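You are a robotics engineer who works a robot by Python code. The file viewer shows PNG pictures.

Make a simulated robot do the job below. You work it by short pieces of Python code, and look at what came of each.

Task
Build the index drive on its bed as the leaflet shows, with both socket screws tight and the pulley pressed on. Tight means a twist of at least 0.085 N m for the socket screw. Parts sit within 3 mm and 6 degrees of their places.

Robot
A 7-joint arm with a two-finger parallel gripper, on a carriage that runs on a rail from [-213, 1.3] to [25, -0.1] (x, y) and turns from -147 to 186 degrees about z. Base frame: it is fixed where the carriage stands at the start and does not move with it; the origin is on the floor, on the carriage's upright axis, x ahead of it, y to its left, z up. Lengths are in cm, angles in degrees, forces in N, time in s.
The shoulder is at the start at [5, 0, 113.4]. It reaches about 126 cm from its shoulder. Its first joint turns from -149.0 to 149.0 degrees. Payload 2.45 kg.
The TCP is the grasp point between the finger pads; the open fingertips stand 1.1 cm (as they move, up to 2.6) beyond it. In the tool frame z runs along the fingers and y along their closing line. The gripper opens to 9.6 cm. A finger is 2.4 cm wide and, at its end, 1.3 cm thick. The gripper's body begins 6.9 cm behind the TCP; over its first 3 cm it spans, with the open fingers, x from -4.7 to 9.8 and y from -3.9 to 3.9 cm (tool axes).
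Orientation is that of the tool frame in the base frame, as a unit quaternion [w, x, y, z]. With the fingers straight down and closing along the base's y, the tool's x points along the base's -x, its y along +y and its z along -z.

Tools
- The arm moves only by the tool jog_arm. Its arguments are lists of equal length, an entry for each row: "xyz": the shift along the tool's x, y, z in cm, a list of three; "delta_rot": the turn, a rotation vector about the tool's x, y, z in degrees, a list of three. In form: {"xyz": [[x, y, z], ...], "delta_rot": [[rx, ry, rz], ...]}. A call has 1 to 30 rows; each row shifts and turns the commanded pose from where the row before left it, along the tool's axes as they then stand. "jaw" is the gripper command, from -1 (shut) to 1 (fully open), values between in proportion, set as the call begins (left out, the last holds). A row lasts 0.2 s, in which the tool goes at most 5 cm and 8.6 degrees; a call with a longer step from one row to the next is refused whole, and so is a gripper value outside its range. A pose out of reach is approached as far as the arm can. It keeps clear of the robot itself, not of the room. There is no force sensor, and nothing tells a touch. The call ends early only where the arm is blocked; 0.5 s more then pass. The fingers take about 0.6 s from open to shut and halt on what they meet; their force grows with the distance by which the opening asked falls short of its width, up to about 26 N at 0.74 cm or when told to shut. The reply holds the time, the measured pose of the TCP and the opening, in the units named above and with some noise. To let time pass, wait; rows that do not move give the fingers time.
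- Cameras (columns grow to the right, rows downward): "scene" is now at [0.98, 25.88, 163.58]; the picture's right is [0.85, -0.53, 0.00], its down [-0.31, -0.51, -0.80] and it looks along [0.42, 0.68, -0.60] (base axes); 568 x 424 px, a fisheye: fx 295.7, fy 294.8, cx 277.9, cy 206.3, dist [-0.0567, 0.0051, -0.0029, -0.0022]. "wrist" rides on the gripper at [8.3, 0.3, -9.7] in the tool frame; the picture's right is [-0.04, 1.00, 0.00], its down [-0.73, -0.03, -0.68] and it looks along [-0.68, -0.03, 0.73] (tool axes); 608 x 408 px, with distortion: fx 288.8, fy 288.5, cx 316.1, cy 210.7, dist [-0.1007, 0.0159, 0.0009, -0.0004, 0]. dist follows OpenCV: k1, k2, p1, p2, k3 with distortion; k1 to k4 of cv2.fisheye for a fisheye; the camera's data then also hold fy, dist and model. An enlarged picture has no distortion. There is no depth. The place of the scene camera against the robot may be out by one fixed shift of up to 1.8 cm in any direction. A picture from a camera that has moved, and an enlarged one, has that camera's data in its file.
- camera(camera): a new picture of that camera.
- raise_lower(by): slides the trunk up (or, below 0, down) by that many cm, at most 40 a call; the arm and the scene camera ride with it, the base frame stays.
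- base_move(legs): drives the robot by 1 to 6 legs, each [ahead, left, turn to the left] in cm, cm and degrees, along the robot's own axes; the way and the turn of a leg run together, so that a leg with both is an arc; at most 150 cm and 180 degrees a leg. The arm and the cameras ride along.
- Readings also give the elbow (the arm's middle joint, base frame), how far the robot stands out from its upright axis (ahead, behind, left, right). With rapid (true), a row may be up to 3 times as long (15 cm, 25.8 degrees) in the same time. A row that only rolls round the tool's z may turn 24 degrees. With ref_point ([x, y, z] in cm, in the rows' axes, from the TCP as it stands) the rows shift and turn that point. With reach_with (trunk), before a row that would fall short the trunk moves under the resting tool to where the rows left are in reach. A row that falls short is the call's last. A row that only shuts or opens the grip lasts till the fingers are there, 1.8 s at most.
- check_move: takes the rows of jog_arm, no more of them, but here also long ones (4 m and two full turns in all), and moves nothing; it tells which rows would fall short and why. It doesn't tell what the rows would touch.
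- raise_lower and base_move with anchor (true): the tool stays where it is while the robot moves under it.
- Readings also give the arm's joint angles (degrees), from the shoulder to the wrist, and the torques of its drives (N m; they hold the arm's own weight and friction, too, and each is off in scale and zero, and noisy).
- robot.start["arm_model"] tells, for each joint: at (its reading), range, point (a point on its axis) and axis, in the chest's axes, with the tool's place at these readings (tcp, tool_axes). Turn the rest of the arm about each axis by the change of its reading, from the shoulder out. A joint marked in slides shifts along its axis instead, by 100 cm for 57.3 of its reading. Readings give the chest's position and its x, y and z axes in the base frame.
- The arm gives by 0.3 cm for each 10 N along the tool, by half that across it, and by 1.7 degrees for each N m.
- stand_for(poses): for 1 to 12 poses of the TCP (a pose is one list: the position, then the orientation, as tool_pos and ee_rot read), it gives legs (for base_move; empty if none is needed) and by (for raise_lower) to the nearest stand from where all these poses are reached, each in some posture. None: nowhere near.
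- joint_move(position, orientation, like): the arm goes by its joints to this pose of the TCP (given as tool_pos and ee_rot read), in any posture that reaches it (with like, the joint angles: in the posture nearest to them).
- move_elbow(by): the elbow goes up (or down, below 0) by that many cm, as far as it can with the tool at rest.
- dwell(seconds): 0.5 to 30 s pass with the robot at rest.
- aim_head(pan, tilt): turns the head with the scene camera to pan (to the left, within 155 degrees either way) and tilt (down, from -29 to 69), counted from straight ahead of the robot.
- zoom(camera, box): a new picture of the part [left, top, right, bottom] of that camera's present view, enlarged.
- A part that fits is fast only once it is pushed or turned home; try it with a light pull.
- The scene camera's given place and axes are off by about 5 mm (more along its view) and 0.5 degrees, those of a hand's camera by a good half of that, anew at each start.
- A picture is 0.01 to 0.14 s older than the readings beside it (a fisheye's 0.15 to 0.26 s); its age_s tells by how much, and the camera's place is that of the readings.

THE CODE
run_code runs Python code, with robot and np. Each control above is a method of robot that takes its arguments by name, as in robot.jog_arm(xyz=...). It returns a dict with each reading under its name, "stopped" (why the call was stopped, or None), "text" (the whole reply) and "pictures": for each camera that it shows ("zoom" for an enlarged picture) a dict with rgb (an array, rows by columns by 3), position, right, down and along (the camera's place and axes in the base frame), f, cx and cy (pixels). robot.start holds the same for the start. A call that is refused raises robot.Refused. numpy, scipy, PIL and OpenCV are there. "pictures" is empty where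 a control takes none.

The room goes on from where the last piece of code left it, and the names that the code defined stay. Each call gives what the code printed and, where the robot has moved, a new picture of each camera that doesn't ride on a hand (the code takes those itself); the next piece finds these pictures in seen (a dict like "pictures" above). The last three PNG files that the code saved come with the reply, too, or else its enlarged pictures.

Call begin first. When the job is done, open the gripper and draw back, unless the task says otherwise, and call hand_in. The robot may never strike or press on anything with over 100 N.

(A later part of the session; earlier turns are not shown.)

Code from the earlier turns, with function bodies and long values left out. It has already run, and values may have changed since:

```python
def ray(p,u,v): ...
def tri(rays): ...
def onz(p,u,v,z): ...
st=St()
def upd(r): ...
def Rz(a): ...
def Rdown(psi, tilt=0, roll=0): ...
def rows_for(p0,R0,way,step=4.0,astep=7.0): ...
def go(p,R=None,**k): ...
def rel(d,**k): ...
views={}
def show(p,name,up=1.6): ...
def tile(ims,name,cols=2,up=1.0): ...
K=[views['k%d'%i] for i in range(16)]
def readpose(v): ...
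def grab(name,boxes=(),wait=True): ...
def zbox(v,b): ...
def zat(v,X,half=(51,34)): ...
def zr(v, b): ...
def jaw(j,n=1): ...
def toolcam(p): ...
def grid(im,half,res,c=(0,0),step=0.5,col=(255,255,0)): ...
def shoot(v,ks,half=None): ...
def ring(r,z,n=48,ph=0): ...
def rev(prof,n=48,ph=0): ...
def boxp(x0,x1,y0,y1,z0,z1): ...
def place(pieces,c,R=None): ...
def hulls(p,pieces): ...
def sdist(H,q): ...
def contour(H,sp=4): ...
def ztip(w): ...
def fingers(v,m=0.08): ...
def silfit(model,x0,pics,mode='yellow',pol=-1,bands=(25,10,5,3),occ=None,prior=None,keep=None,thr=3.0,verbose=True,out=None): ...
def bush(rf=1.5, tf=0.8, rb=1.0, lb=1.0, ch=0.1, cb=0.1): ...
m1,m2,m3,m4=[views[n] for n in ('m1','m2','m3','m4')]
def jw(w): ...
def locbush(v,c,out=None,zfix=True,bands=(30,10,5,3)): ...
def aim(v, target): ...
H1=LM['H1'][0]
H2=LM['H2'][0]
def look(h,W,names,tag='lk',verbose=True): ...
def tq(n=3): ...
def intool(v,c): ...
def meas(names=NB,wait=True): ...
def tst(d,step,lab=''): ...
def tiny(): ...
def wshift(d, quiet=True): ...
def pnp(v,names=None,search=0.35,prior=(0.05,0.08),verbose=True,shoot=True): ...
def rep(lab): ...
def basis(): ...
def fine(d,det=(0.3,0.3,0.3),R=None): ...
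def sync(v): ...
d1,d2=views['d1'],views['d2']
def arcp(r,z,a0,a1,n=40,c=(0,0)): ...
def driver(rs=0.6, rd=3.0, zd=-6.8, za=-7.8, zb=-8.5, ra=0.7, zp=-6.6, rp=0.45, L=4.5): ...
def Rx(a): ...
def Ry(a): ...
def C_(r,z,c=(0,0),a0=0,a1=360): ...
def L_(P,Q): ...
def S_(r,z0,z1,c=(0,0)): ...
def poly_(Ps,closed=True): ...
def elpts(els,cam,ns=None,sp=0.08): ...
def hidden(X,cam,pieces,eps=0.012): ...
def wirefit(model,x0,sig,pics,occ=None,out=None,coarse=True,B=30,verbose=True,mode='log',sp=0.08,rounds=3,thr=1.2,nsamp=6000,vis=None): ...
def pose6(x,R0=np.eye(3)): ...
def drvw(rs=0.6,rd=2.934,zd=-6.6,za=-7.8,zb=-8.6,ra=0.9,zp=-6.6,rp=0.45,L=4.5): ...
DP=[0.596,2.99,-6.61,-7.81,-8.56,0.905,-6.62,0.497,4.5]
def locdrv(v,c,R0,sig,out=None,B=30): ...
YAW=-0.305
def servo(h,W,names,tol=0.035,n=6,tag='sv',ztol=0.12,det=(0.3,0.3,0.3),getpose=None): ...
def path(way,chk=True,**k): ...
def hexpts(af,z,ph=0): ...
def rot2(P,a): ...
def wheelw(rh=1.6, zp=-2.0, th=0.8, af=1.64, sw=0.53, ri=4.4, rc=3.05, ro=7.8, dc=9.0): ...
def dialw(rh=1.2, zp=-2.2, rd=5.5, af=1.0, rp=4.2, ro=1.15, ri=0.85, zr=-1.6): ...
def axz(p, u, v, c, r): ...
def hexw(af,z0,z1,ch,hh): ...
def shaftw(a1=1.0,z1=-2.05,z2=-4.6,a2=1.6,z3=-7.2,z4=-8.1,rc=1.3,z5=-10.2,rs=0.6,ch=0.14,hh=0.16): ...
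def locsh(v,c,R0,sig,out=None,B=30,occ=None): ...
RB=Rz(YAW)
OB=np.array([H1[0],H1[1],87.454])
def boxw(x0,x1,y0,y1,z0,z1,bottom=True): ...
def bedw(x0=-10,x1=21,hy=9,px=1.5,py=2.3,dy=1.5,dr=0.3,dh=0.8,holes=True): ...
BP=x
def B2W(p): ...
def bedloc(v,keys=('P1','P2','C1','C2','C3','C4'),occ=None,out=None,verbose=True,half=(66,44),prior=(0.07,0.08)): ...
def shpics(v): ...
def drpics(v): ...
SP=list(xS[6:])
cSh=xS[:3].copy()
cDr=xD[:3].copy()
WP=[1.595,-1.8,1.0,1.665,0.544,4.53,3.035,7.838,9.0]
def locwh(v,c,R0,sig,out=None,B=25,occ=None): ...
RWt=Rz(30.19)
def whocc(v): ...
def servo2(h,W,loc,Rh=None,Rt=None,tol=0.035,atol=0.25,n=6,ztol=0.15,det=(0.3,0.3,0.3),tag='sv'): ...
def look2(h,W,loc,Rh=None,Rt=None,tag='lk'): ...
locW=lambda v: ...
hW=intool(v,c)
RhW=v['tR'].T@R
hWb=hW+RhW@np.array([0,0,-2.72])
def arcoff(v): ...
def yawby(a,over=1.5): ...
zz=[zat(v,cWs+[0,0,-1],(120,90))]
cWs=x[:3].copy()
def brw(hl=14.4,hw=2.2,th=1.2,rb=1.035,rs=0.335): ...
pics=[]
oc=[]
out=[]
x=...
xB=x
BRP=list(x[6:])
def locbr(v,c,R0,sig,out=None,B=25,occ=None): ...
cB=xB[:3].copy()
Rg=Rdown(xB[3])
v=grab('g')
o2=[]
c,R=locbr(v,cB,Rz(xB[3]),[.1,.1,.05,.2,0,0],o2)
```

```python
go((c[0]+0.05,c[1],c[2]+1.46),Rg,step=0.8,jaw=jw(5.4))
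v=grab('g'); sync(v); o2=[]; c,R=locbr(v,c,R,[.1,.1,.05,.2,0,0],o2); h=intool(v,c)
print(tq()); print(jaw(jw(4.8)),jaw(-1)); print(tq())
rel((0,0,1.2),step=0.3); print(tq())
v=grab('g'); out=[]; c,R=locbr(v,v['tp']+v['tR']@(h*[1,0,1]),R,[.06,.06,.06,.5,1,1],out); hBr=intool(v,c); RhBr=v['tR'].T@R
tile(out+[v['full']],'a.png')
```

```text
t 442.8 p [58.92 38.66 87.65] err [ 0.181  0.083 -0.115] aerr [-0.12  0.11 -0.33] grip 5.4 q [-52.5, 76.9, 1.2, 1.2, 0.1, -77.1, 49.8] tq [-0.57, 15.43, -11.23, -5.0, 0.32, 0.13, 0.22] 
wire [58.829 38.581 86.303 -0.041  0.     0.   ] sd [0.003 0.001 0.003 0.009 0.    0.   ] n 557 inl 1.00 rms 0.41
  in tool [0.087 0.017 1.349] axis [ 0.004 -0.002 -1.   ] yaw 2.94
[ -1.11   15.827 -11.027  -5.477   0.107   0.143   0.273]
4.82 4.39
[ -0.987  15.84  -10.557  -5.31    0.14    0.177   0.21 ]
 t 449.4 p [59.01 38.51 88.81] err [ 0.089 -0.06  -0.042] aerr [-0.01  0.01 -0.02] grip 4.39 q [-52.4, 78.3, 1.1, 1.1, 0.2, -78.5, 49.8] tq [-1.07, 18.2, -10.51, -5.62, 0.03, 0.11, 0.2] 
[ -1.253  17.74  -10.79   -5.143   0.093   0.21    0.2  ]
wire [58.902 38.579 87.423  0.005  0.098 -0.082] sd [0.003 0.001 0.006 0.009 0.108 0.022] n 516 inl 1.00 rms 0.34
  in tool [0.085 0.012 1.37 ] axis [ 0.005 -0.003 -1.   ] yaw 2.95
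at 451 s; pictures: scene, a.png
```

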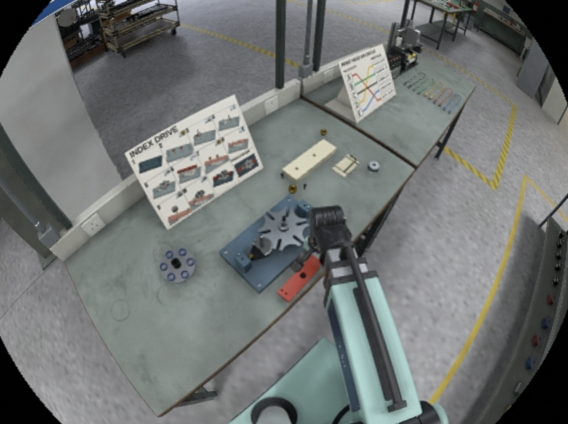

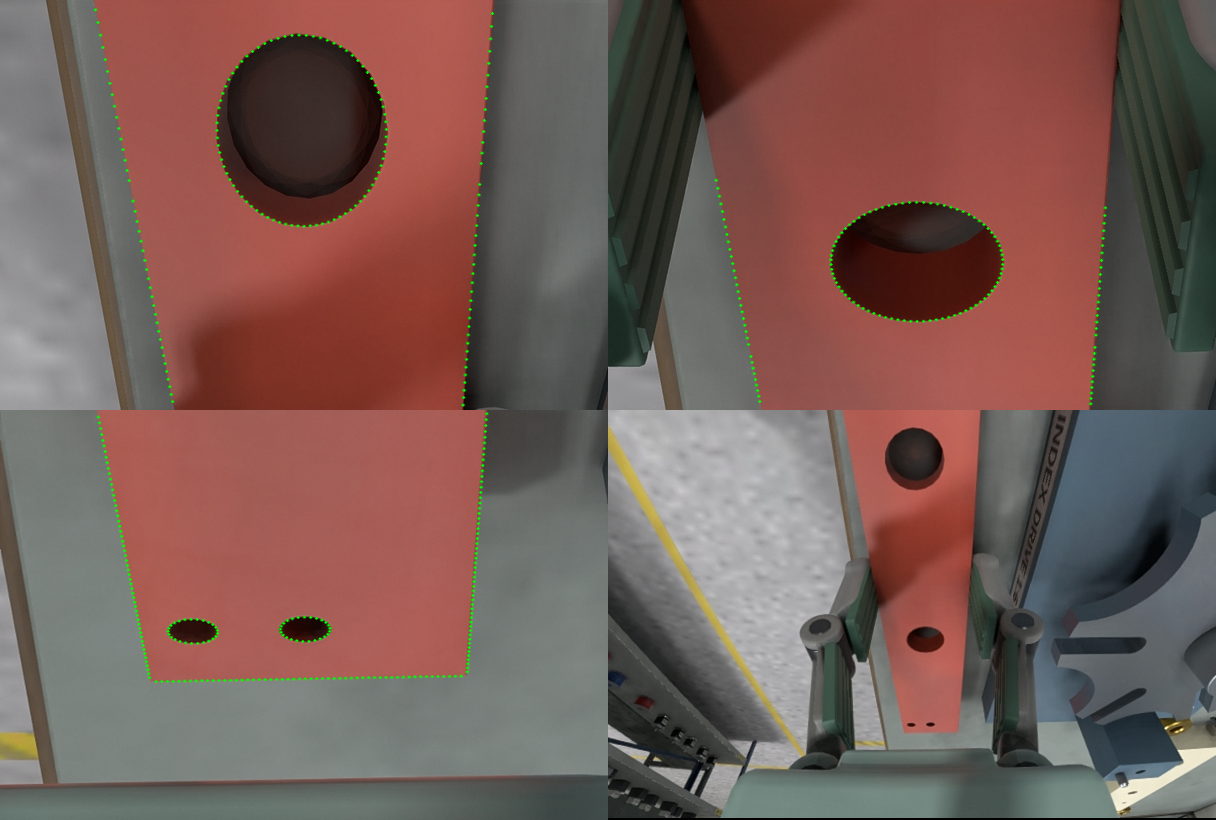

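```python
sync(v); Rw=RB@RhBr.T; cBt=B2W((5.5,0,6.2))
path([((st.cp[0],st.cp[1],101.5),None)],step=2)
path([(cBt+[0,0,6.0]-Rw@hBr,Rw)],step=2,astep=1)
def brocc(v): return place([boxp(-14.5,14.5,-2.35,2.35,-1.3,0.1)],v['tp']+v['tR']@hBr,v['tR']@RhBr)
KB=['C2','C4',(4,-9,0),(4,9,0),(12,-9,0),(12,9,0),'P2']
locB=lambda v,**k: bedloc(v,keys=KB,occ=brocc,**{'verbose':False,**k})
v=grab('g'); out=[]; locB(v,out=out,verbose=True); sync(v); o2=[]
c,R=locbr(v,v['tp']+v['tR']@hBr,v['tR']@RhBr,[.06,.06,.06,.5,1,1],o2); hBr=intool(v,c); RhBr=v['tR'].T@R; print(c-cBt)
tile(out+[v['full']],'a.png',cols=3,up=0.8)
```

```text
t 453.3 p [ 58.9   38.51 101.61] err [-0.093 -0.063  0.11 ] aerr [-0.04  0.03 -0.03] grip 4.39 q [-52.5, 93.0, 0.8, 0.8, 0.2, -93.3, 49.9] tq [-1.73, 18.22, 0.94, 3.88, 0.01, 0.11, 0.09] 
 t 455.4 p [ 56.24  52.57 101.06] err [-0.138 -0.049  0.036] aerr [-0.06  0.05  0.13] grip 4.39 q [-62.7, 92.0, 3.8, 3.8, 0.2, -92.4, 63.3] tq [-2.16, 21.23, 0.49, 3.26, 0.13, 0.25, 0.27] 
bedloc ['C2', 'C4', (4, -9, 0), (4, 9, 0), (12, -9, 0), (12, 9, 0), 'P2'] vs read [-0.    -0.021 -0.034 -0.008  0.009  0.036] vs cmd [-0.094 -0.014 -0.04 ] [-0.07  0.07  0.13] sd [0.07  0.023 0.01 ] inl 1.00
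wire [56.189 52.613 99.619 -0.017  0.064  0.041] sd [0.003 0.001 0.005 0.009 0.108 0.021] n 516 inl 1.00 rms 0.27
  in tool [0.087 0.013 1.365] axis [ 0.004 -0.004 -1.   ] yaw -0.19
[-0.097 -0.015  5.965]
at 456 s; pictures: scene, a.png
```

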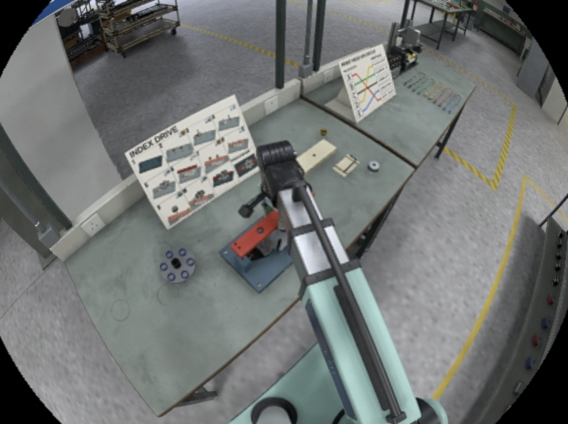

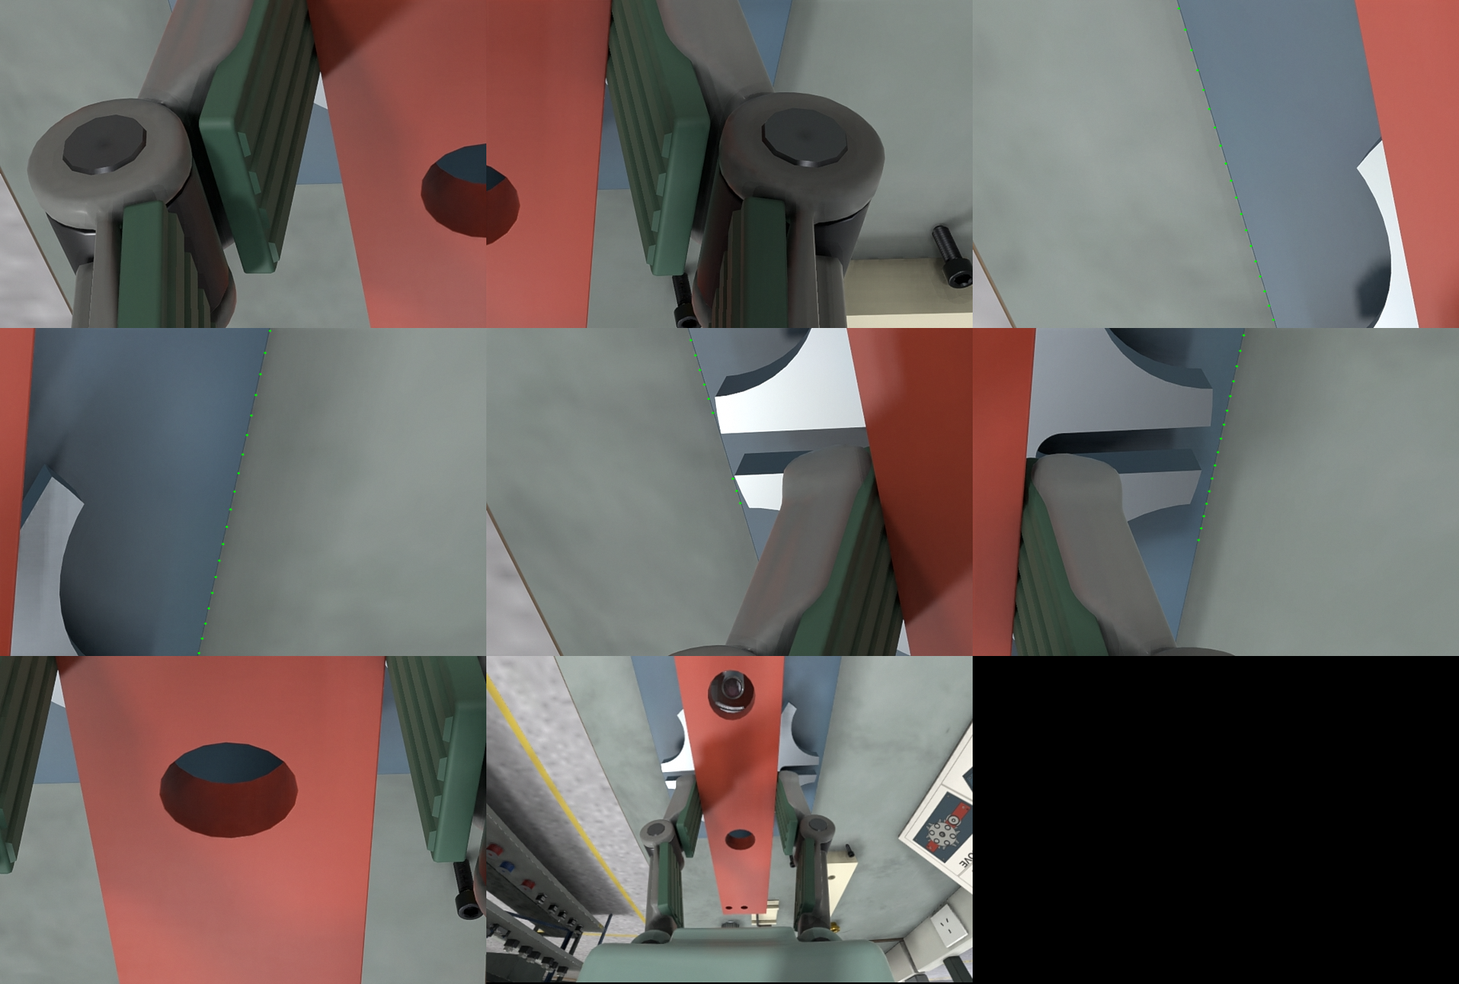

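```python
def xel(els,c,a):
    R=Rz(a); c=np.array(c,float); o=[]
    f2=lambda q:(R@np.array([q[0],q[1],0])+c)[:2]
    for e in els:
        if e[0]=='c': o.append(C_(e[1],e[2]+c[2],f2(e[3]),e[4]+a,e[5]+a))
        elif e[0]=='l': o.append(L_(R@e[1]+c,R@e[2]+c))
        else: o.append(S_(e[1],e[2]+c[2],e[3]+c[2],f2(e[4])))
    return o
def split(els,mx=6):
    o=[]
    for e in els:
        if e[0]=='l' and np.linalg.norm(e[2]-e[1])>mx:
            n=int(np.ceil(np.linalg.norm(e[2]-e[1])/mx)); o+=[L_(e[1]+(e[2]-e[1])*i/n,e[1]+(e[2]-e[1])*(i+1)/n) for i in range(n)]
        else: o.append(e)
    return o
def W2B(p): return RB.T@(np.array(p)-OB)
def wheelpcs():
    P=[rev([(5.9,-1.81),(5.9,-2.7)],24),rev([(1.58,0),(1.58,-1.8)],24)]
    for k in range(6): P.append(rot2(np.array([[x_,y_,z_] for x_,y_ in((5,-1.7),(5,1.7),(7.7,-1.4),(7.7,1.4)) for z_ in(-1.81,-2.7)]),60*k))
    return P
def setstatic(parts):
    els,pcs=bedw(*BP); els=split(els)
    for (e,p),c,a in parts:
        cb=W2B(c); els+=xel(e,cb,a-YAW); pcs+=place(p,cb,Rz(a-YAW))
    st.bedmodel=lambda:(els,pcs); st.extra=[]
dtop=([C_(0.5,0),C_(0.596,-0.1),S_(0.596,-0.1,-3)],drvw(*DP)[1])
setstatic([((wheelw(*WP)[0],wheelpcs()),cWs,30.258),(dtop,np.array([50.819,52.577,96.86]),179.75),(([],shaftw(*SP)[1]),np.array([59.836,52.585,96.42]),30)])
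_f=fingers
KB=[(5,-6,2.6),(5,6,2.6),(10,-7,2.6),(10,7,2.6),(21,-4,0),(21,4,0),(0,0,9.4)]
v=grab('g'); out=[]; locB(v,out=out,verbose=True); sync(v)
v,e,ea=servo2(hBr,cBt+[0,0,5.0],locB,RhBr,RB,tol=0.1,atol=0.3,n=3,ztol=0.3)
tile(out,'a.png',cols=3,up=0.8)
```

```text
bedloc [(5, -6, 2.6), (5, 6, 2.6), (10, -7, 2.6), (10, 7, 2.6), (21, -4, 0), (21, 4, 0), (0, 0, 9.4)] vs read [-0.107  0.037  0.02  -0.092  0.038  0.023] vs cmd [-0.102  0.048  0.055] [-0.08  0.03 -0.01] sd [0.012 0.009 0.006] inl 0.91
 servo err [ 0.197 -0.035 -1.019] ang [ 0.1  -0.15 -0.1 ] sd [0.013 0.009 0.006]
 servo err [ 0.073 -0.085 -0.065] ang [-0.18  0.18 -0.07] sd [0.012 0.008 0.006]
 servo err [ 0.058  0.029 -0.09 ] ang [ 0.14 -0.14 -0.09] sd [0.012 0.008 0.005]
at 462 s; pictures: scene, a.png
```

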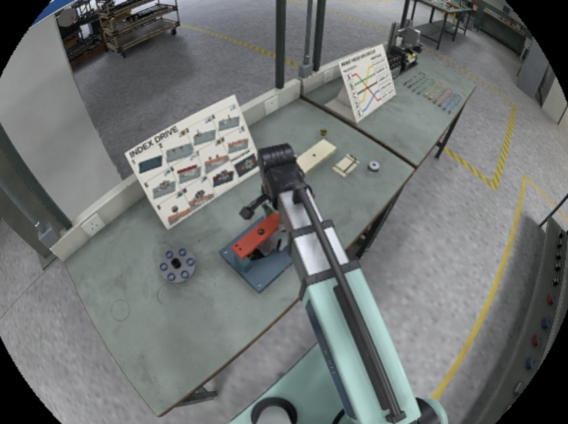

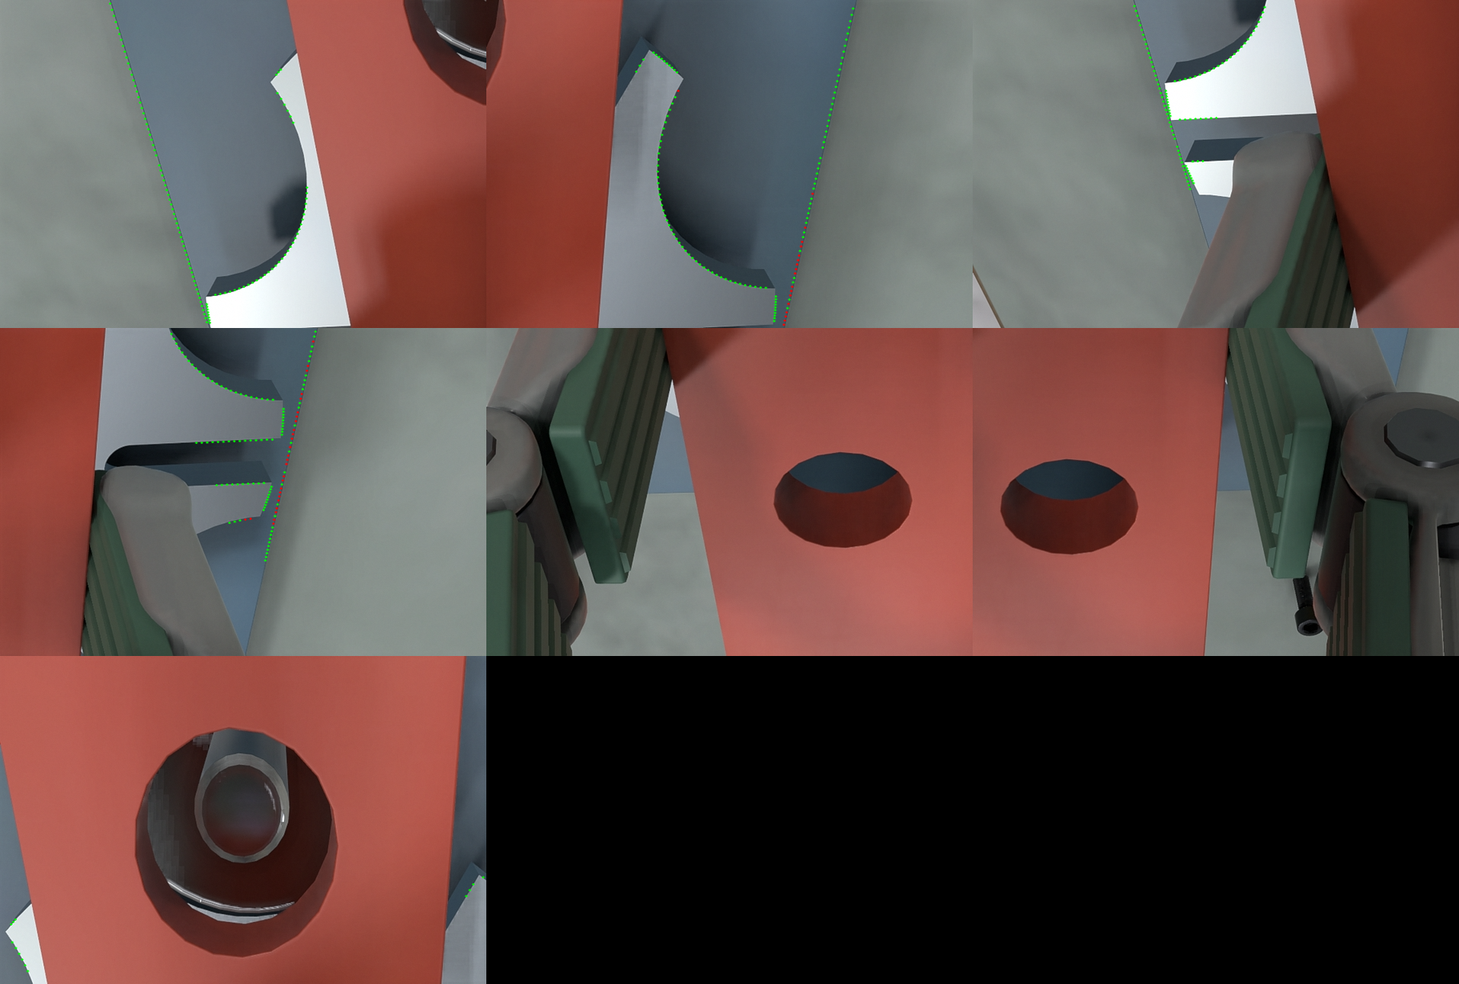

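```python
rel((0,0,-1.5),step=0.2,quiet=True); v,e,ea=look2(hBr,cBt+[0,0,1.2],locB,RhBr,RB)
assert np.linalg.norm(e[:2])<0.2
rel((0,0,e[2]),step=0.2,quiet=True)
KB=[(4,-6,2.6),(4,6,2.6),(9,-7,2.6),(9,7,2.6),(13,-9,0),(13,9,0),(0,0,9.4)]
def brocc(v):
    P=[boxp(-14.5,14.5,-2.3,2.3,-1.25,0.05)]
    return place(P,v['tp']+v['tR']@hBr,v['tR']@RhBr)
v,e,ea=servo2(hBr,cBt+[0,0,1.2],locB,RhBr,RB,tol=0.04,atol=(0.4,0.3,0.13),n=7,ztol=0.15,det=(0.17,0.17,0.3))
o2=[]; c,R=locbr(v,v['tp']+v['tR']@hBr,v['tR']@RhBr,[.06,.06,.06,.5,1,1],o2); print(c-cBt)
show(v['full'],'a.png')
```

```text
target - part [ 0.082  0.026 -2.361] ang [ 0.14 -0.14 -0.09] actual-cmd [-0.024  0.003 -0.029] tq [-1.24, 22.0, -1.99, 1.86, 0.05, 0.18, 0.2] grip 4.39
 servo err [0.025 0.041 0.125] ang [ 0.21 -0.18 -0.06] sd [0.003 0.003 0.004]
 servo err [-0.011 -0.012 -0.015] ang [-0.15  0.24 -0.06] sd [0.003 0.002 0.004]
wire [56.297 52.639 94.872 -0.021  0.047  0.018] sd [0.004 0.001 0.006 0.009 0.108 0.022] n 515 inl 0.97 rms 0.37
  in tool [0.087 0.013 1.363] axis [ 0.004 -0.005 -1.   ] yaw -0.27
[0.01  0.012 1.218]
at 469 s; pictures: scene, a.png
```

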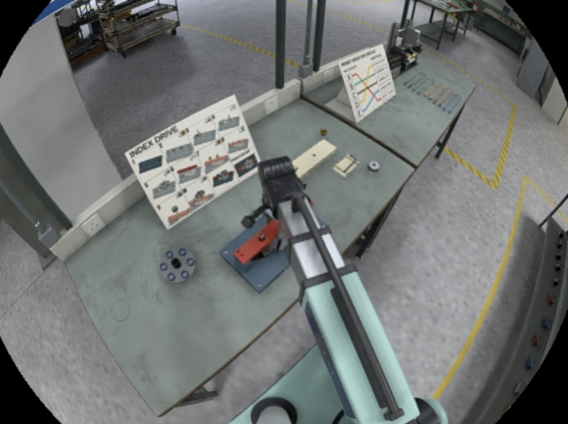

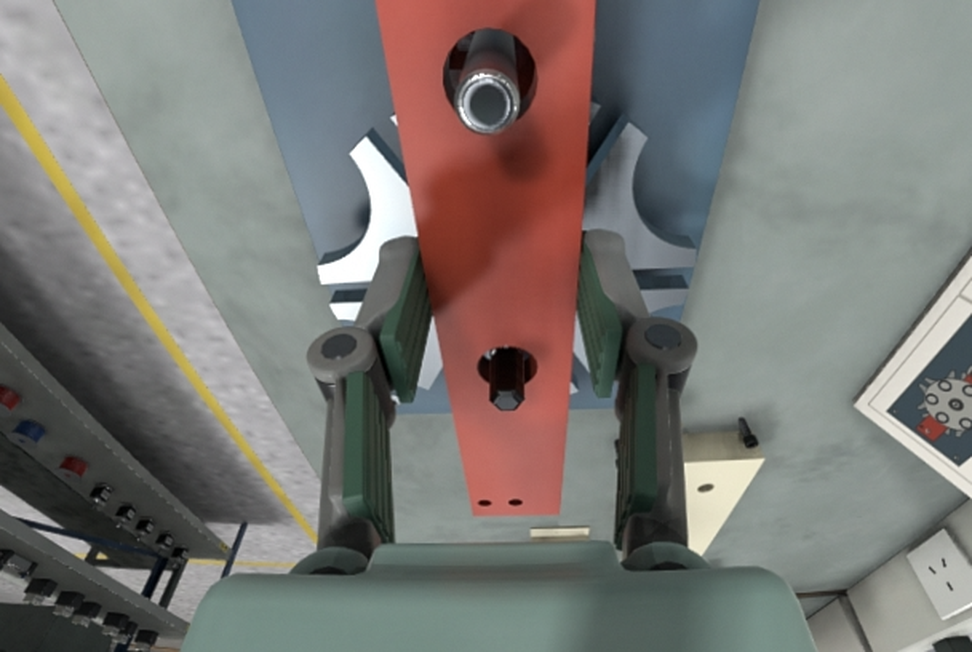

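```python
print(tq())
rel((0,0,-0.75),step=0.1,quiet=True); print(tq()); v,e,ea=look2(hBr,cBt,locB,RhBr,RB)
o2=[]; c,R=locbr(v,v['tp']+v['tR']@hBr,v['tR']@RhBr,[.06,.06,.06,.5,1,1],o2); print(c-cBt,R[:,2])
if abs(v['tp'][2]-v['cp'][2])<0.15 and abs(R[0,2])<0.012:
    rel((0,0,e[2]-0.25),step=0.1,quiet=True); print(tq()); v,e,ea=look2(hBr,cBt,locB,RhBr,RB)
    o2=[]; c,R=locbr(v,v['tp']+v['tR']@hBr,v['tR']@RhBr,[.06,.06,.06,.5,1,1],o2); print(c-cBt,R[:,2])
tile([v['full'],o2[2]],'a.png')
```

```text
[-1.21  21.333 -3.98   0.053  0.063  0.197  0.247]
[-0.71  21.96  -3.367 -0.053 -0.05   0.243  0.247]
 target - part [ 0.026 -0.031 -0.469] ang [-0.08  0.27 -0.03] actual-cmd [-0.038  0.021  0.004] tq [-0.93, 21.24, -3.23, 0.42, -0.04, 0.35, 0.31] grip 4.39
wire [56.256 52.658 94.125 -0.027  0.089  0.002] sd [0.004 0.001 0.006 0.009 0.107 0.022] n 515 inl 0.94 rms 0.32
  in tool [0.09  0.012 1.364] axis [ 0.004 -0.006 -1.   ] yaw -0.31
[-0.03   0.03   0.471] [-0.005 -0.003  1.   ]
[ 0.81  18.347 -5.863 -2.41  -0.547  0.03   0.163]
 target - part [ 0.027 -0.02   0.002] ang [-0.11  0.04  0.01] actual-cmd [-0.034  0.009  0.252] tq [0.54, 17.89, -5.55, -2.09, -0.71, 0.03, 0.19] grip 4.39
wire [56.256 52.648 93.655 -0.039  0.076  0.025] sd [0.004 0.001 0.006 0.009 0.107 0.022] n 515 inl 0.94 rms 0.31
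  in tool [0.089 0.013 1.363] axis [ 0.004 -0.005 -1.   ] yaw -0.35
[-0.03   0.02   0.001] [-0.    -0.003  1.   ]
at 479 s; pictures: scene, a.png
```

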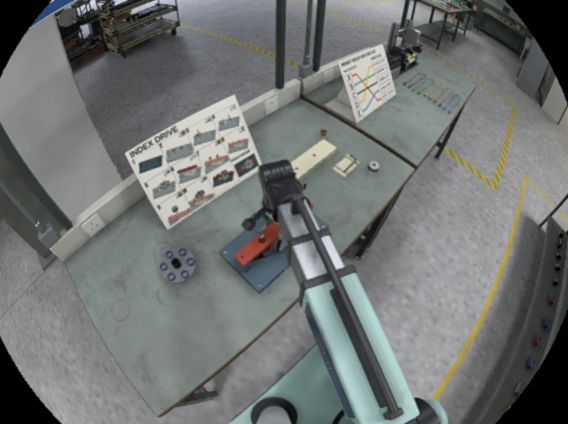

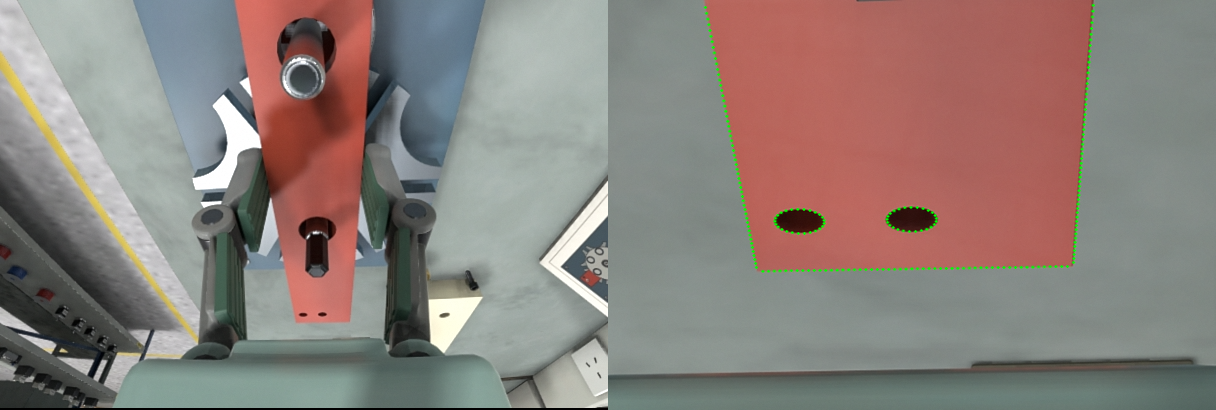

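```python
rel((0,0,0.15),quiet=True); jaw(jw(5.0)); jaw(jw(6.5)); rel((0,0,2),step=0.5,quiet=True); rel((0,0,6),step=2,quiet=True); jaw(1)
cBs=c.copy(); aBs=-0.33
setstatic([(([],wheelpcs()),cWs,30.258),(([],drvw(*DP)[1]),cDr,179.75),(([],shaftw(*SP)[1]),cSh,30),(([],brw(*BRP)[1]),cBs,aBs)])
def survey(views_,keys=('P1','P2','C1','C2','C3','C4')):
    vs=[]
    for i,way in enumerate(views_):
        path(way); v=grab('a%d'%i); bedloc(v,keys); sync(v); vs.append(v)
        v['o']=dict(b=[zat(v,B2W(q),(51,34)) for q in((-7.5,0.7,6.2),(18.5,-0.7,6.2))],d=zat(v,B2W((0,0,7.8)),(55,45)),s=zat(v,B2W((9,0,7.6)),(55,45)))
    return vs
vs=survey([[((56.5,48,104),Rdown(88))],[((56,52,105),Rdown(0)),((56,57,104),Rdown(-85))]])
out=[]; shp=place(drvw(*DP)[1],cDr)+place(shaftw(*SP)[1],cSh,Rz(30))
xB=wirefit(lambda x:(*brw(*BRP),*pose6(x)),[*cBs,aBs,0,0],[.03,.03,.03,.1,.1,.1],[p for v in vs for p in v['o']['b']+[v['o']['d'],v['o']['s']]],occ=[fingers(v)+shp for v in vs for _ in range(4)],out=out,B=12)
brp=place(brw(*BRP)[1],*pose6(xB)); o2=[]
xS=wirefit(lambda x:(*shaftw(*SP),*pose6(x)),[*cSh,30,0,0],[.05,.05,.02,2,.2,.2],[v['o']['s'] for v in vs],occ=[fingers(v)+brp for v in vs],out=o2,B=15,sp=0.06)
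xD=wirefit(lambda x:(*dtop,*pose6(x)),[*cDr,180,0,0],[.05,.05,.02,0,.2,.2],[v['o']['d'] for v in vs],occ=[fingers(v)+brp for v in vs],out=o2,B=15,sp=0.05)
print('bridge - nominal',xB[:3]-cBt,'shaft-H2',xS[:3]-H2,'driver-H1',xD[:3]-H1)
tile([vs[0]['full'],out[0],out[1],o2[0],o2[2],o2[1]],'a.png',cols=3,up=0.8)
```

```text
t 486.5 p [ 56.58  47.82 104.08] err [ 0.08 -0.18  0.08] aerr [-0.16  0.33 -0.27] grip 9.55 q [-60.3, 95.2, 2.7, 2.7, 0.2, -95.5, -27.6] tq [-0.87, 18.24, 1.54, 3.59, -0.03, 0.16, 0.16] 
bedloc ['P1', 'P2', 'C1', 'C2', 'C3', 'C4'] vs read [ 0.051  0.051  0.055 -0.015 -0.06   0.091] vs cmd [ 0.034 -0.091  0.089] [-0.11  0.32 -0.15] sd [0.013 0.008 0.005] inl 0.90
 t 492.7 p [ 56.07  56.96 103.92] err [ 0.07 -0.04 -0.08] aerr [-0.07 -0.25 -0.06] grip 9.55 q [-64.9, 94.4, 5.0, 5.0, -0.2, -94.4, 150.2] tq [-1.24, 20.8, 1.63, 4.25, 0.04, 0.2, 0.26] 
bedloc ['P1', 'P2', 'C1', 'C2', 'C3', 'C4'] vs read [-0.018  0.016 -0.032  0.083  0.098 -0.002] vs cmd [-0.012 -0.021 -0.089] [ 0.02 -0.15 -0.14] sd [0.014 0.009 0.006] inl 0.90
wire [56.315 52.59  93.67  -0.282  0.047  0.024] sd [0.002 0.001 0.001 0.006 0.041 0.009] n 1910 inl 1.00 rms 0.39
wire [59.838 52.544 96.439 28.932  0.036 -0.102] sd [0.002 0.003 0.004 0.42  0.083 0.06 ] n 737 inl 0.77 rms 0.70
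wire [ 50.82   52.57   96.856 180.     -0.036   0.075] sd [0.003 0.003 0.004 0.    0.135 0.092] n 500 inl 0.89 rms 0.59
bridge - nominal [ 0.029 -0.038  0.016] shaft-H2 [ 0.056 -0.065  8.986] driver-H1 [ 0.033 -0.087  9.403]
at 493 s; pictures: scene, a.png
```

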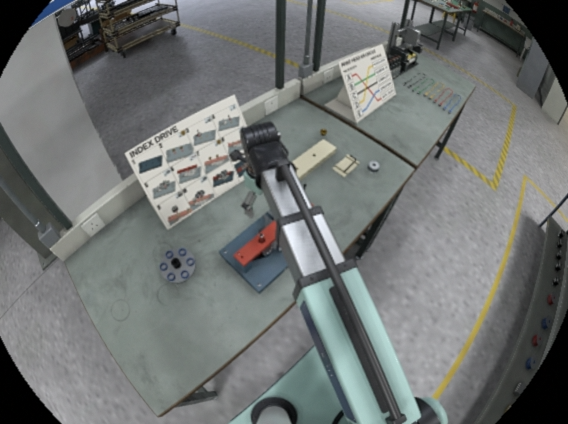

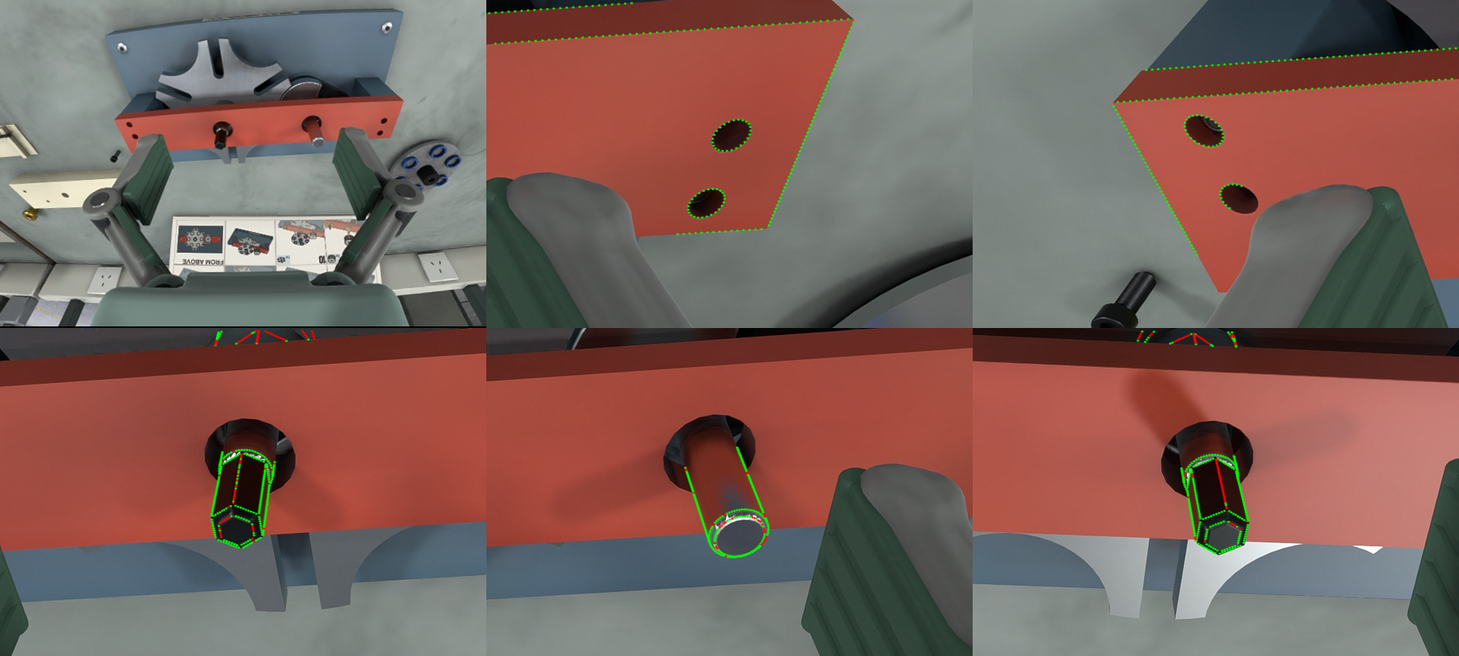

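```python
cBs=xB[:3].copy(); aBs=xB[3]; cSh=xS[:3].copy(); cDr=xD[:3].copy()
def screww(rh=0.5,hh=0.6,ln=1.6,rs=0.3,af=0.52,ch=0.05):
    els=[C_(rh-ch,0),C_(rh,-ch),C_(rh,-hh),S_(rh,-ch,-hh),S_(rs,-hh,-hh-ln+0.06),C_(rs,-hh-ln+0.06)]+poly_(hexpts(af,0))
    return els,[rev([(rh-ch,0),(rh,-ch),(rh,-hh)],32),rev([(rs,-hh),(rs,-hh-ln+0.06)],24)]
X1,e=tri([ray(m1['o']['sc1'],866-608,254),ray(m2['o']['sc1'],923-608,631-410)]); print(X1,e)
X2,e=tri([ray(m1['full'],667/1.6,360/1.6),ray(m2['full'],281,232),ray(views['d1']['full'],402,98)]); print(X2,e)
out=[]
def scsil(ln): return lambda x:place([rev([(0.45,0),(0.5,-0.05),(0.5,-0.6)],32),rev([(0.3,-0.6),(0.3,-0.55-x[3]),(0.25,-0.6-x[3])],24)],x[:3])
x1=silfit(scsil(0),[*X1,1.7],[m1['o']['sc1'],m2['o']['sc1']],mode='log',pol=1,bands=(12,6,3),out=out)
x2=silfit(scsil(0),[*X2,1.7],[m1['o']['sc2'],m2['o']['sc2'],d1['o']['sc2']],mode='log',pol=1,bands=(25,12,6,3),out=out)
print('block',[onz(d1['full'],u,w,87.55) for u,w in [(390,25),(383,115),(119,127),(83,48)]])
print('block',[onz(m2['full'],u,w,87.55) for u,w in [(303,198),(264,234),(17,90),(30,12)]])
print('bed corner',B2W((21,9,0)))
tile(out,'a.png',cols=3,up=0.8)
```

```text
[78.895 60.341 87.502] [0.030814897368763833, 0.030814897368786724]
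[76.783 69.549 87.218] [0.08379464895580634, 0.011329963062748909, 0.07674403414910744]
fit [78.911 60.361 87.478  1.692] sd [0.007 0.008 0.017 0.026] n [58, 77] inl 0.84 rms 0.78
fit [76.848 69.611 87.354  1.697] sd [0.004 0.008 0.013 0.023] n [71, 25, 70] inl 0.83 rms 0.67
block [array([78.444, 63.911, 87.55 ]), array([78.29 , 70.993, 87.55 ]), array([102.6  ,  70.858,  87.55 ]), array([102.464,  63.859,  87.55 ])]
block [array([78.337, 64.056, 87.55 ]), array([78.124, 70.747, 87.55 ]), array([102.317,  70.725,  87.55 ]), array([102.366,  63.963,  87.55 ])]
bed corner [71.834 61.545 87.454]
at 493 s; pictures: a.png
```

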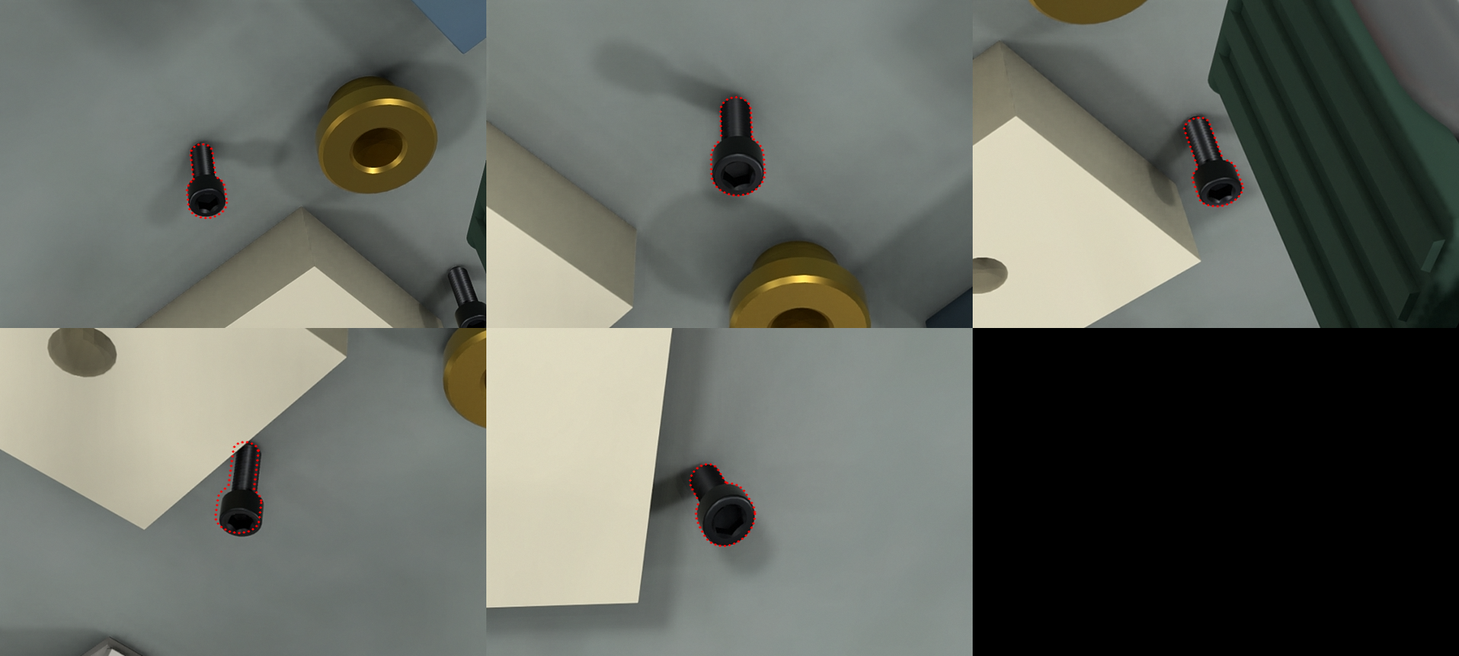

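```python
def statics(bridge_edges=True,more=[]):
    setstatic([(([],wheelpcs()),cWs,30.258),(([],drvw(*DP)[1]),cDr,179.75),(([],shaftw(*SP)[1]),cSh,30),((brw(*BRP)[0] if bridge_edges else [],brw(*BRP)[1]),cBs,aBs)]+more)
statics()
R0_=Rdown(0); cC=np.array([74.967,62.556,87.055])
path([((66,60,104),Rdown(-40)),((cC[0],cC[1],102),R0_),((cC[0],cC[1],92.5),R0_)],jaw=jw(4.0))
v=grab('g'); sync(v); out=[]; c=locbush(v,cC,out); print(intool(v,c))
go((c[0],c[1],90.6),R0_,step=0.5)
v=grab('g'); sync(v); c=locbush(v,c,out); print(intool(v,c))
tile(out+[v['full']],'a.png')
```

```text
t 496.9 p [74.93 62.6  92.48] err [-0.037  0.044 -0.02 ] aerr [-0.11  0.   -0.11] grip 4.06 q [-53.9, 85.2, 9.2, 9.2, 0.0, -85.3, 54.1] tq [-1.09, 25.5, -5.63, -1.68, 0.06, 0.32, 0.38] 
fit [74.995 62.593] sd [0.003 0.003] n [181] inl 0.97 rms 0.38
[-0.041  0.005  5.419]
 t 498.6 p [75.   62.66 90.63] err [0.005 0.067 0.03 ] aerr [-0.11  0.   -0.11] grip 4.06 q [-53.9, 83.9, 9.2, 9.2, 0.0, -83.9, 54.1] tq [-1.6, 25.58, -6.56, -0.69, 0.07, 0.19, 0.27] 
fit [74.922 62.553] sd [0.003 0.003] n [177] inl 0.98 rms 0.43
[ 0.042 -0.068  3.572]
at 499 s; pictures: scene, a.png
```

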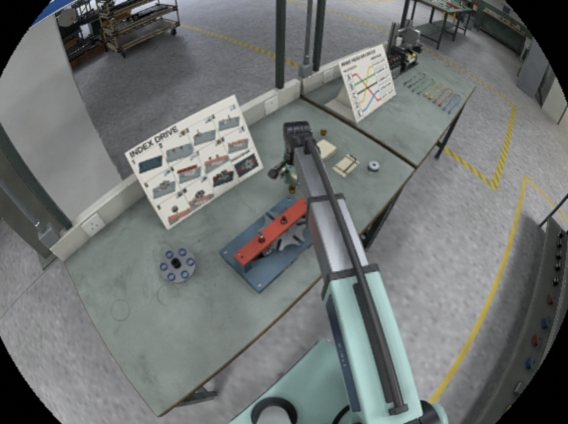

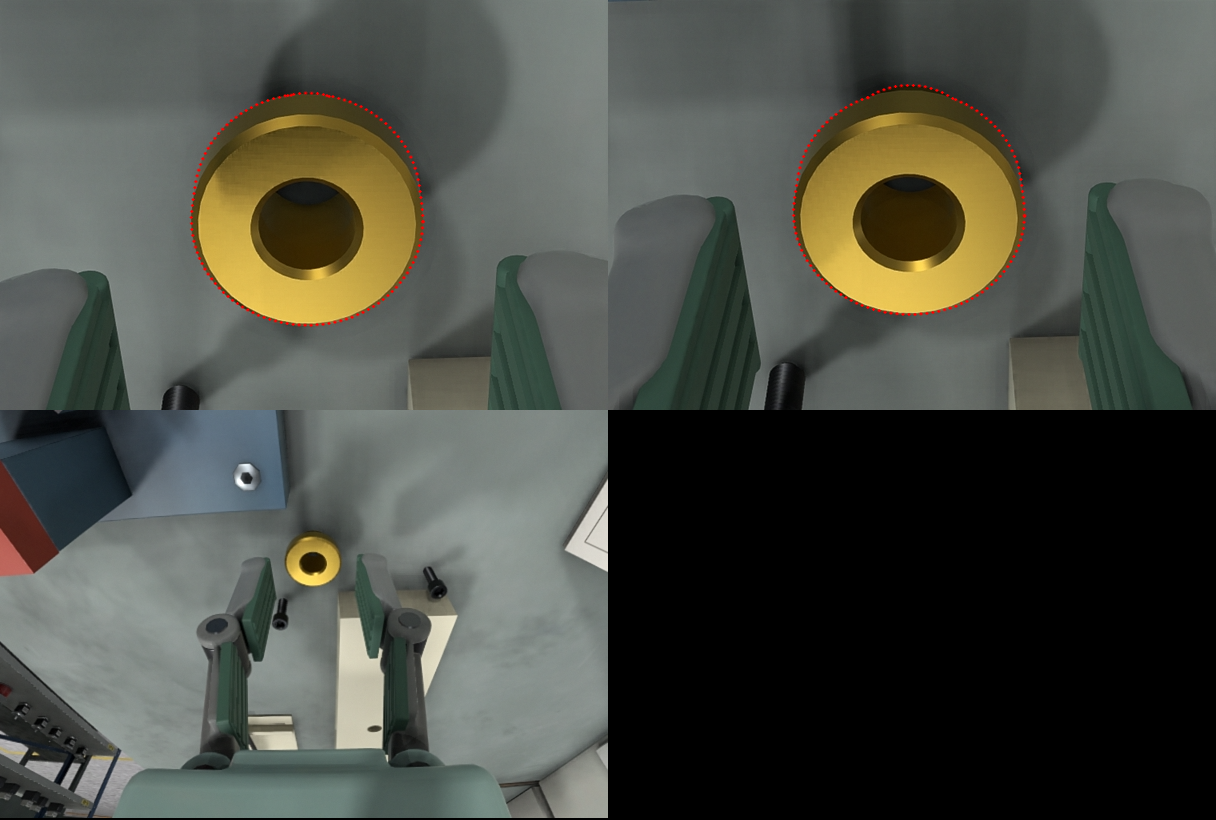

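```python
def bushw(r1=1.4,r2=1.5,c1=0.1,r3=0.73,r4=0.63,c2=0.1,zf=-0.7,rb=1.0,zb=-1.9):
    els=[C_(r1,0),C_(r2,-c1),C_(r3,0),C_(r4,-c2),C_(r2,zf),S_(r2,-c1,zf),C_(rb,zb),S_(rb,zf-0.1,zb)]
    pcs=[rev([(r1,0),(r2,-c1),(r2,zf),(r1,-0.8)]),rev([(rb,-0.8),(rb,zb),(0.9,-2.0)])]
    return els,pcs
def bushm(P,c,R):
    els,pcs=bushw(*P)
    pcs=[rev([(P[1],-P[2]-0.011),(P[1],P[6]),(P[0],-0.8)]),pcs[1]]
    return els,pcs,c,R
out=[]
x=wirefit(lambda x:bushm(x[6:],*pose6(x)),[74.967,62.556,87.055,0,0,0,1.4,1.5,0.1,0.73,0.63,0.1,-0.7,1.0,-1.9],[.02,.02,.002,0,0,0,.02,.01,.02,.02,.02,.02,.03,.01,.03],[m1['o']['bC']],out=out,B=10,sp=0.05)
x=wirefit(lambda x:bushm(x[6:],*pose6(x)),[*c,0,0,0,1.4,1.5,0.1,0.73,0.63,0.1,-0.7,1.0,-1.9],[.03,.03,.002,0,0,0,.02,.01,.02,.02,.02,.02,.03,.01,.03],[v['z'][-1]],out=out,B=10,sp=0.05)
tile(out,'a.png')
```

```text
wire [74.975 62.561 87.055  0.     0.     0.     1.396  1.489  0.117  0.726  0.625  0.109 -0.714  0.999 -1.898] sd [0.002 0.003 0.002 0.    0.    0.    0.003 0.002 0.006 0.003 0.003 0.007 0.009 0.007 0.015] n 541 inl 0.96 rms 0.35
wire [74.923 62.552 87.055  0.     0.     0.     1.397  1.491  0.117  0.725  0.627  0.105 -0.712  1.    -1.897] sd [0.002 0.001 0.002 0.    0.    0.    0.002 0.002 0.006 0.002 0.003 0.007 0.01  0.008 0.019] n 514 inl 0.97 rms 0.30
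at 499 s; pictures: a.png
```

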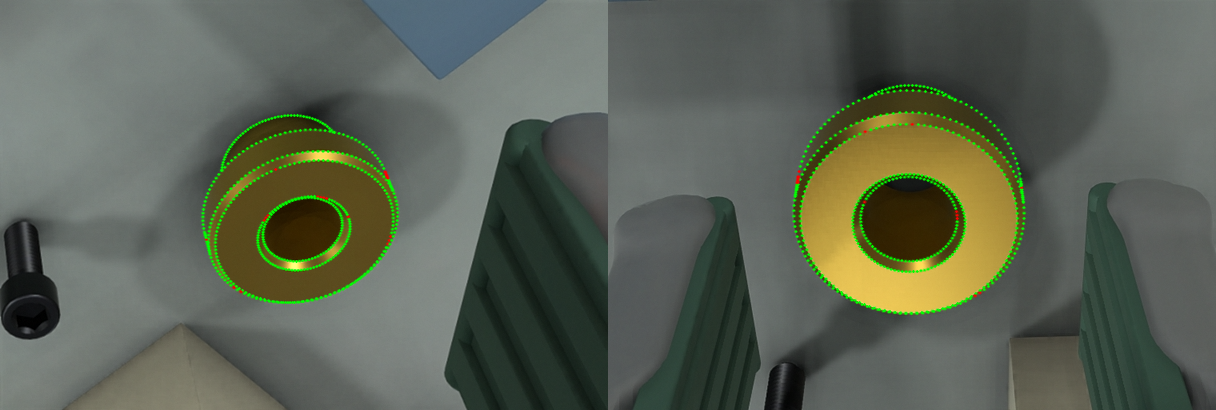

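```python
BUP=[1.397,1.49,0.117,0.725,0.626,0.107,-0.712,1.0,-1.9]
def locbu(v,c,R0,sig,out=None,B=30,occ=None):
    c=np.array(c); d=np.linalg.norm(c-v['full']['position']); h=max(51,min(90,2.6*290/d*1.5))
    z=zat(v,c-R0@[0,0,0.5],(h,h*0.67))
    x=wirefit(lambda x:bushm(BUP,*pose6(x,R0)),[*c,0,0,0],sig,[z],occ=[fingers(v,0.0)+(occ or [])],out=out,sp=0.05,B=B)
    c,R=pose6(x,R0); print('  in tool',intool(v,c),'axis',v['tR'].T@R[:,2]); return c,R
E3=np.eye(3)
go((c[0],c[1],87.055+1.84),R0_,step=0.3)
print(jaw(jw(3.4)),jaw(-1))
v=grab('g'); sync(v); out=[]; c,R=locbu(v,c,E3,[.1,.1,.05,0,0,0],out); hB=intool(v,c); RhB=v['tR'].T@R
rel((0,0,2.5),step=0.5,quiet=True); rel((0,0,11.5),step=3,quiet=True)
RhB=Rdown(0).T@E3 if False else RhB
Rw=Rz(90)@RhB.T
path([((62,56,103),Rdown(45)),(cDr+[0,0,2.0+1.5]-Rw@hB,Rw)],step=2.5)
KU=[(-6,0,6.2),(3,-1,6.2),(9,0,6.2),(17,0,6.2),'C3','C1']
def buocc(v): return place([rev([(1.6,0.1),(1.6,-0.8),(1.1,-2.05)],24)],v['tp']+v['tR']@hB,v['tR']@RhB)
locU=lambda v,**k: bedloc(v,keys=KU,occ=buocc,**{'verbose':False,**k})
v=grab('g'); o2=[]; locU(v,out=o2,verbose=True); sync(v)
c,R=locbu(v,v['tp']+v['tR']@hB,v['tR']@RhB,[.05,.05,.05,0,.7,.7],out)
tile(out+o2[:3]+[v['full']],'a.png',cols=3,up=0.8)
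```

```text
t 500.7 p [75.03 62.68 88.96] err [0.108 0.127 0.065] aerr [ 0.11 -0.34  0.34] grip 4.06 q [-53.9, 82.6, 9.2, 9.2, -0.1, -82.3, 53.7] tq [-0.82, 24.43, -5.93, -2.56, -0.01, 0.21, 0.14] 
3.44 3.01
wire [74.944 62.607 87.133  0.     0.     0.   ] sd [0.006 0.001 0.009 0.    0.    0.   ] n 521 inl 0.94 rms 0.35
  in tool [0.004 0.018 1.854] axis [-0.006  0.003 -1.   ]
 t 508.5 p [ 50.96  52.44 102.24] err [ 0.116 -0.123  0.03 ] aerr [-0.1   0.21 -0.17] grip 3.01 q [-67.4, 93.2, 3.2, 3.2, 0.5, -93.1, -22.7] tq [-0.85, 19.04, 2.14, 3.45, 0.34, 0.08, 0.23] 
bedloc [(-6, 0, 6.2), (3, -1, 6.2), (9, 0, 6.2), (17, 0, 6.2), 'C3'] vs read [ 0.032  0.03  -0.021  0.085  0.005  0.003] vs cmd [ 0.097 -0.004 -0.015] [ 0.    0.22 -0.2 ] sd [0.005 0.005 0.004] inl 0.99
wire [ 50.91   52.571 100.331   0.      0.116   0.022] sd [0.002 0.007 0.01  0.    0.12  0.174] n 521 inl 0.95 rms 0.35
  in tool [-0.001  0.017  1.864] axis [-0.004  0.003 -1.   ]
at 509 s; pictures: scene, a.png
```

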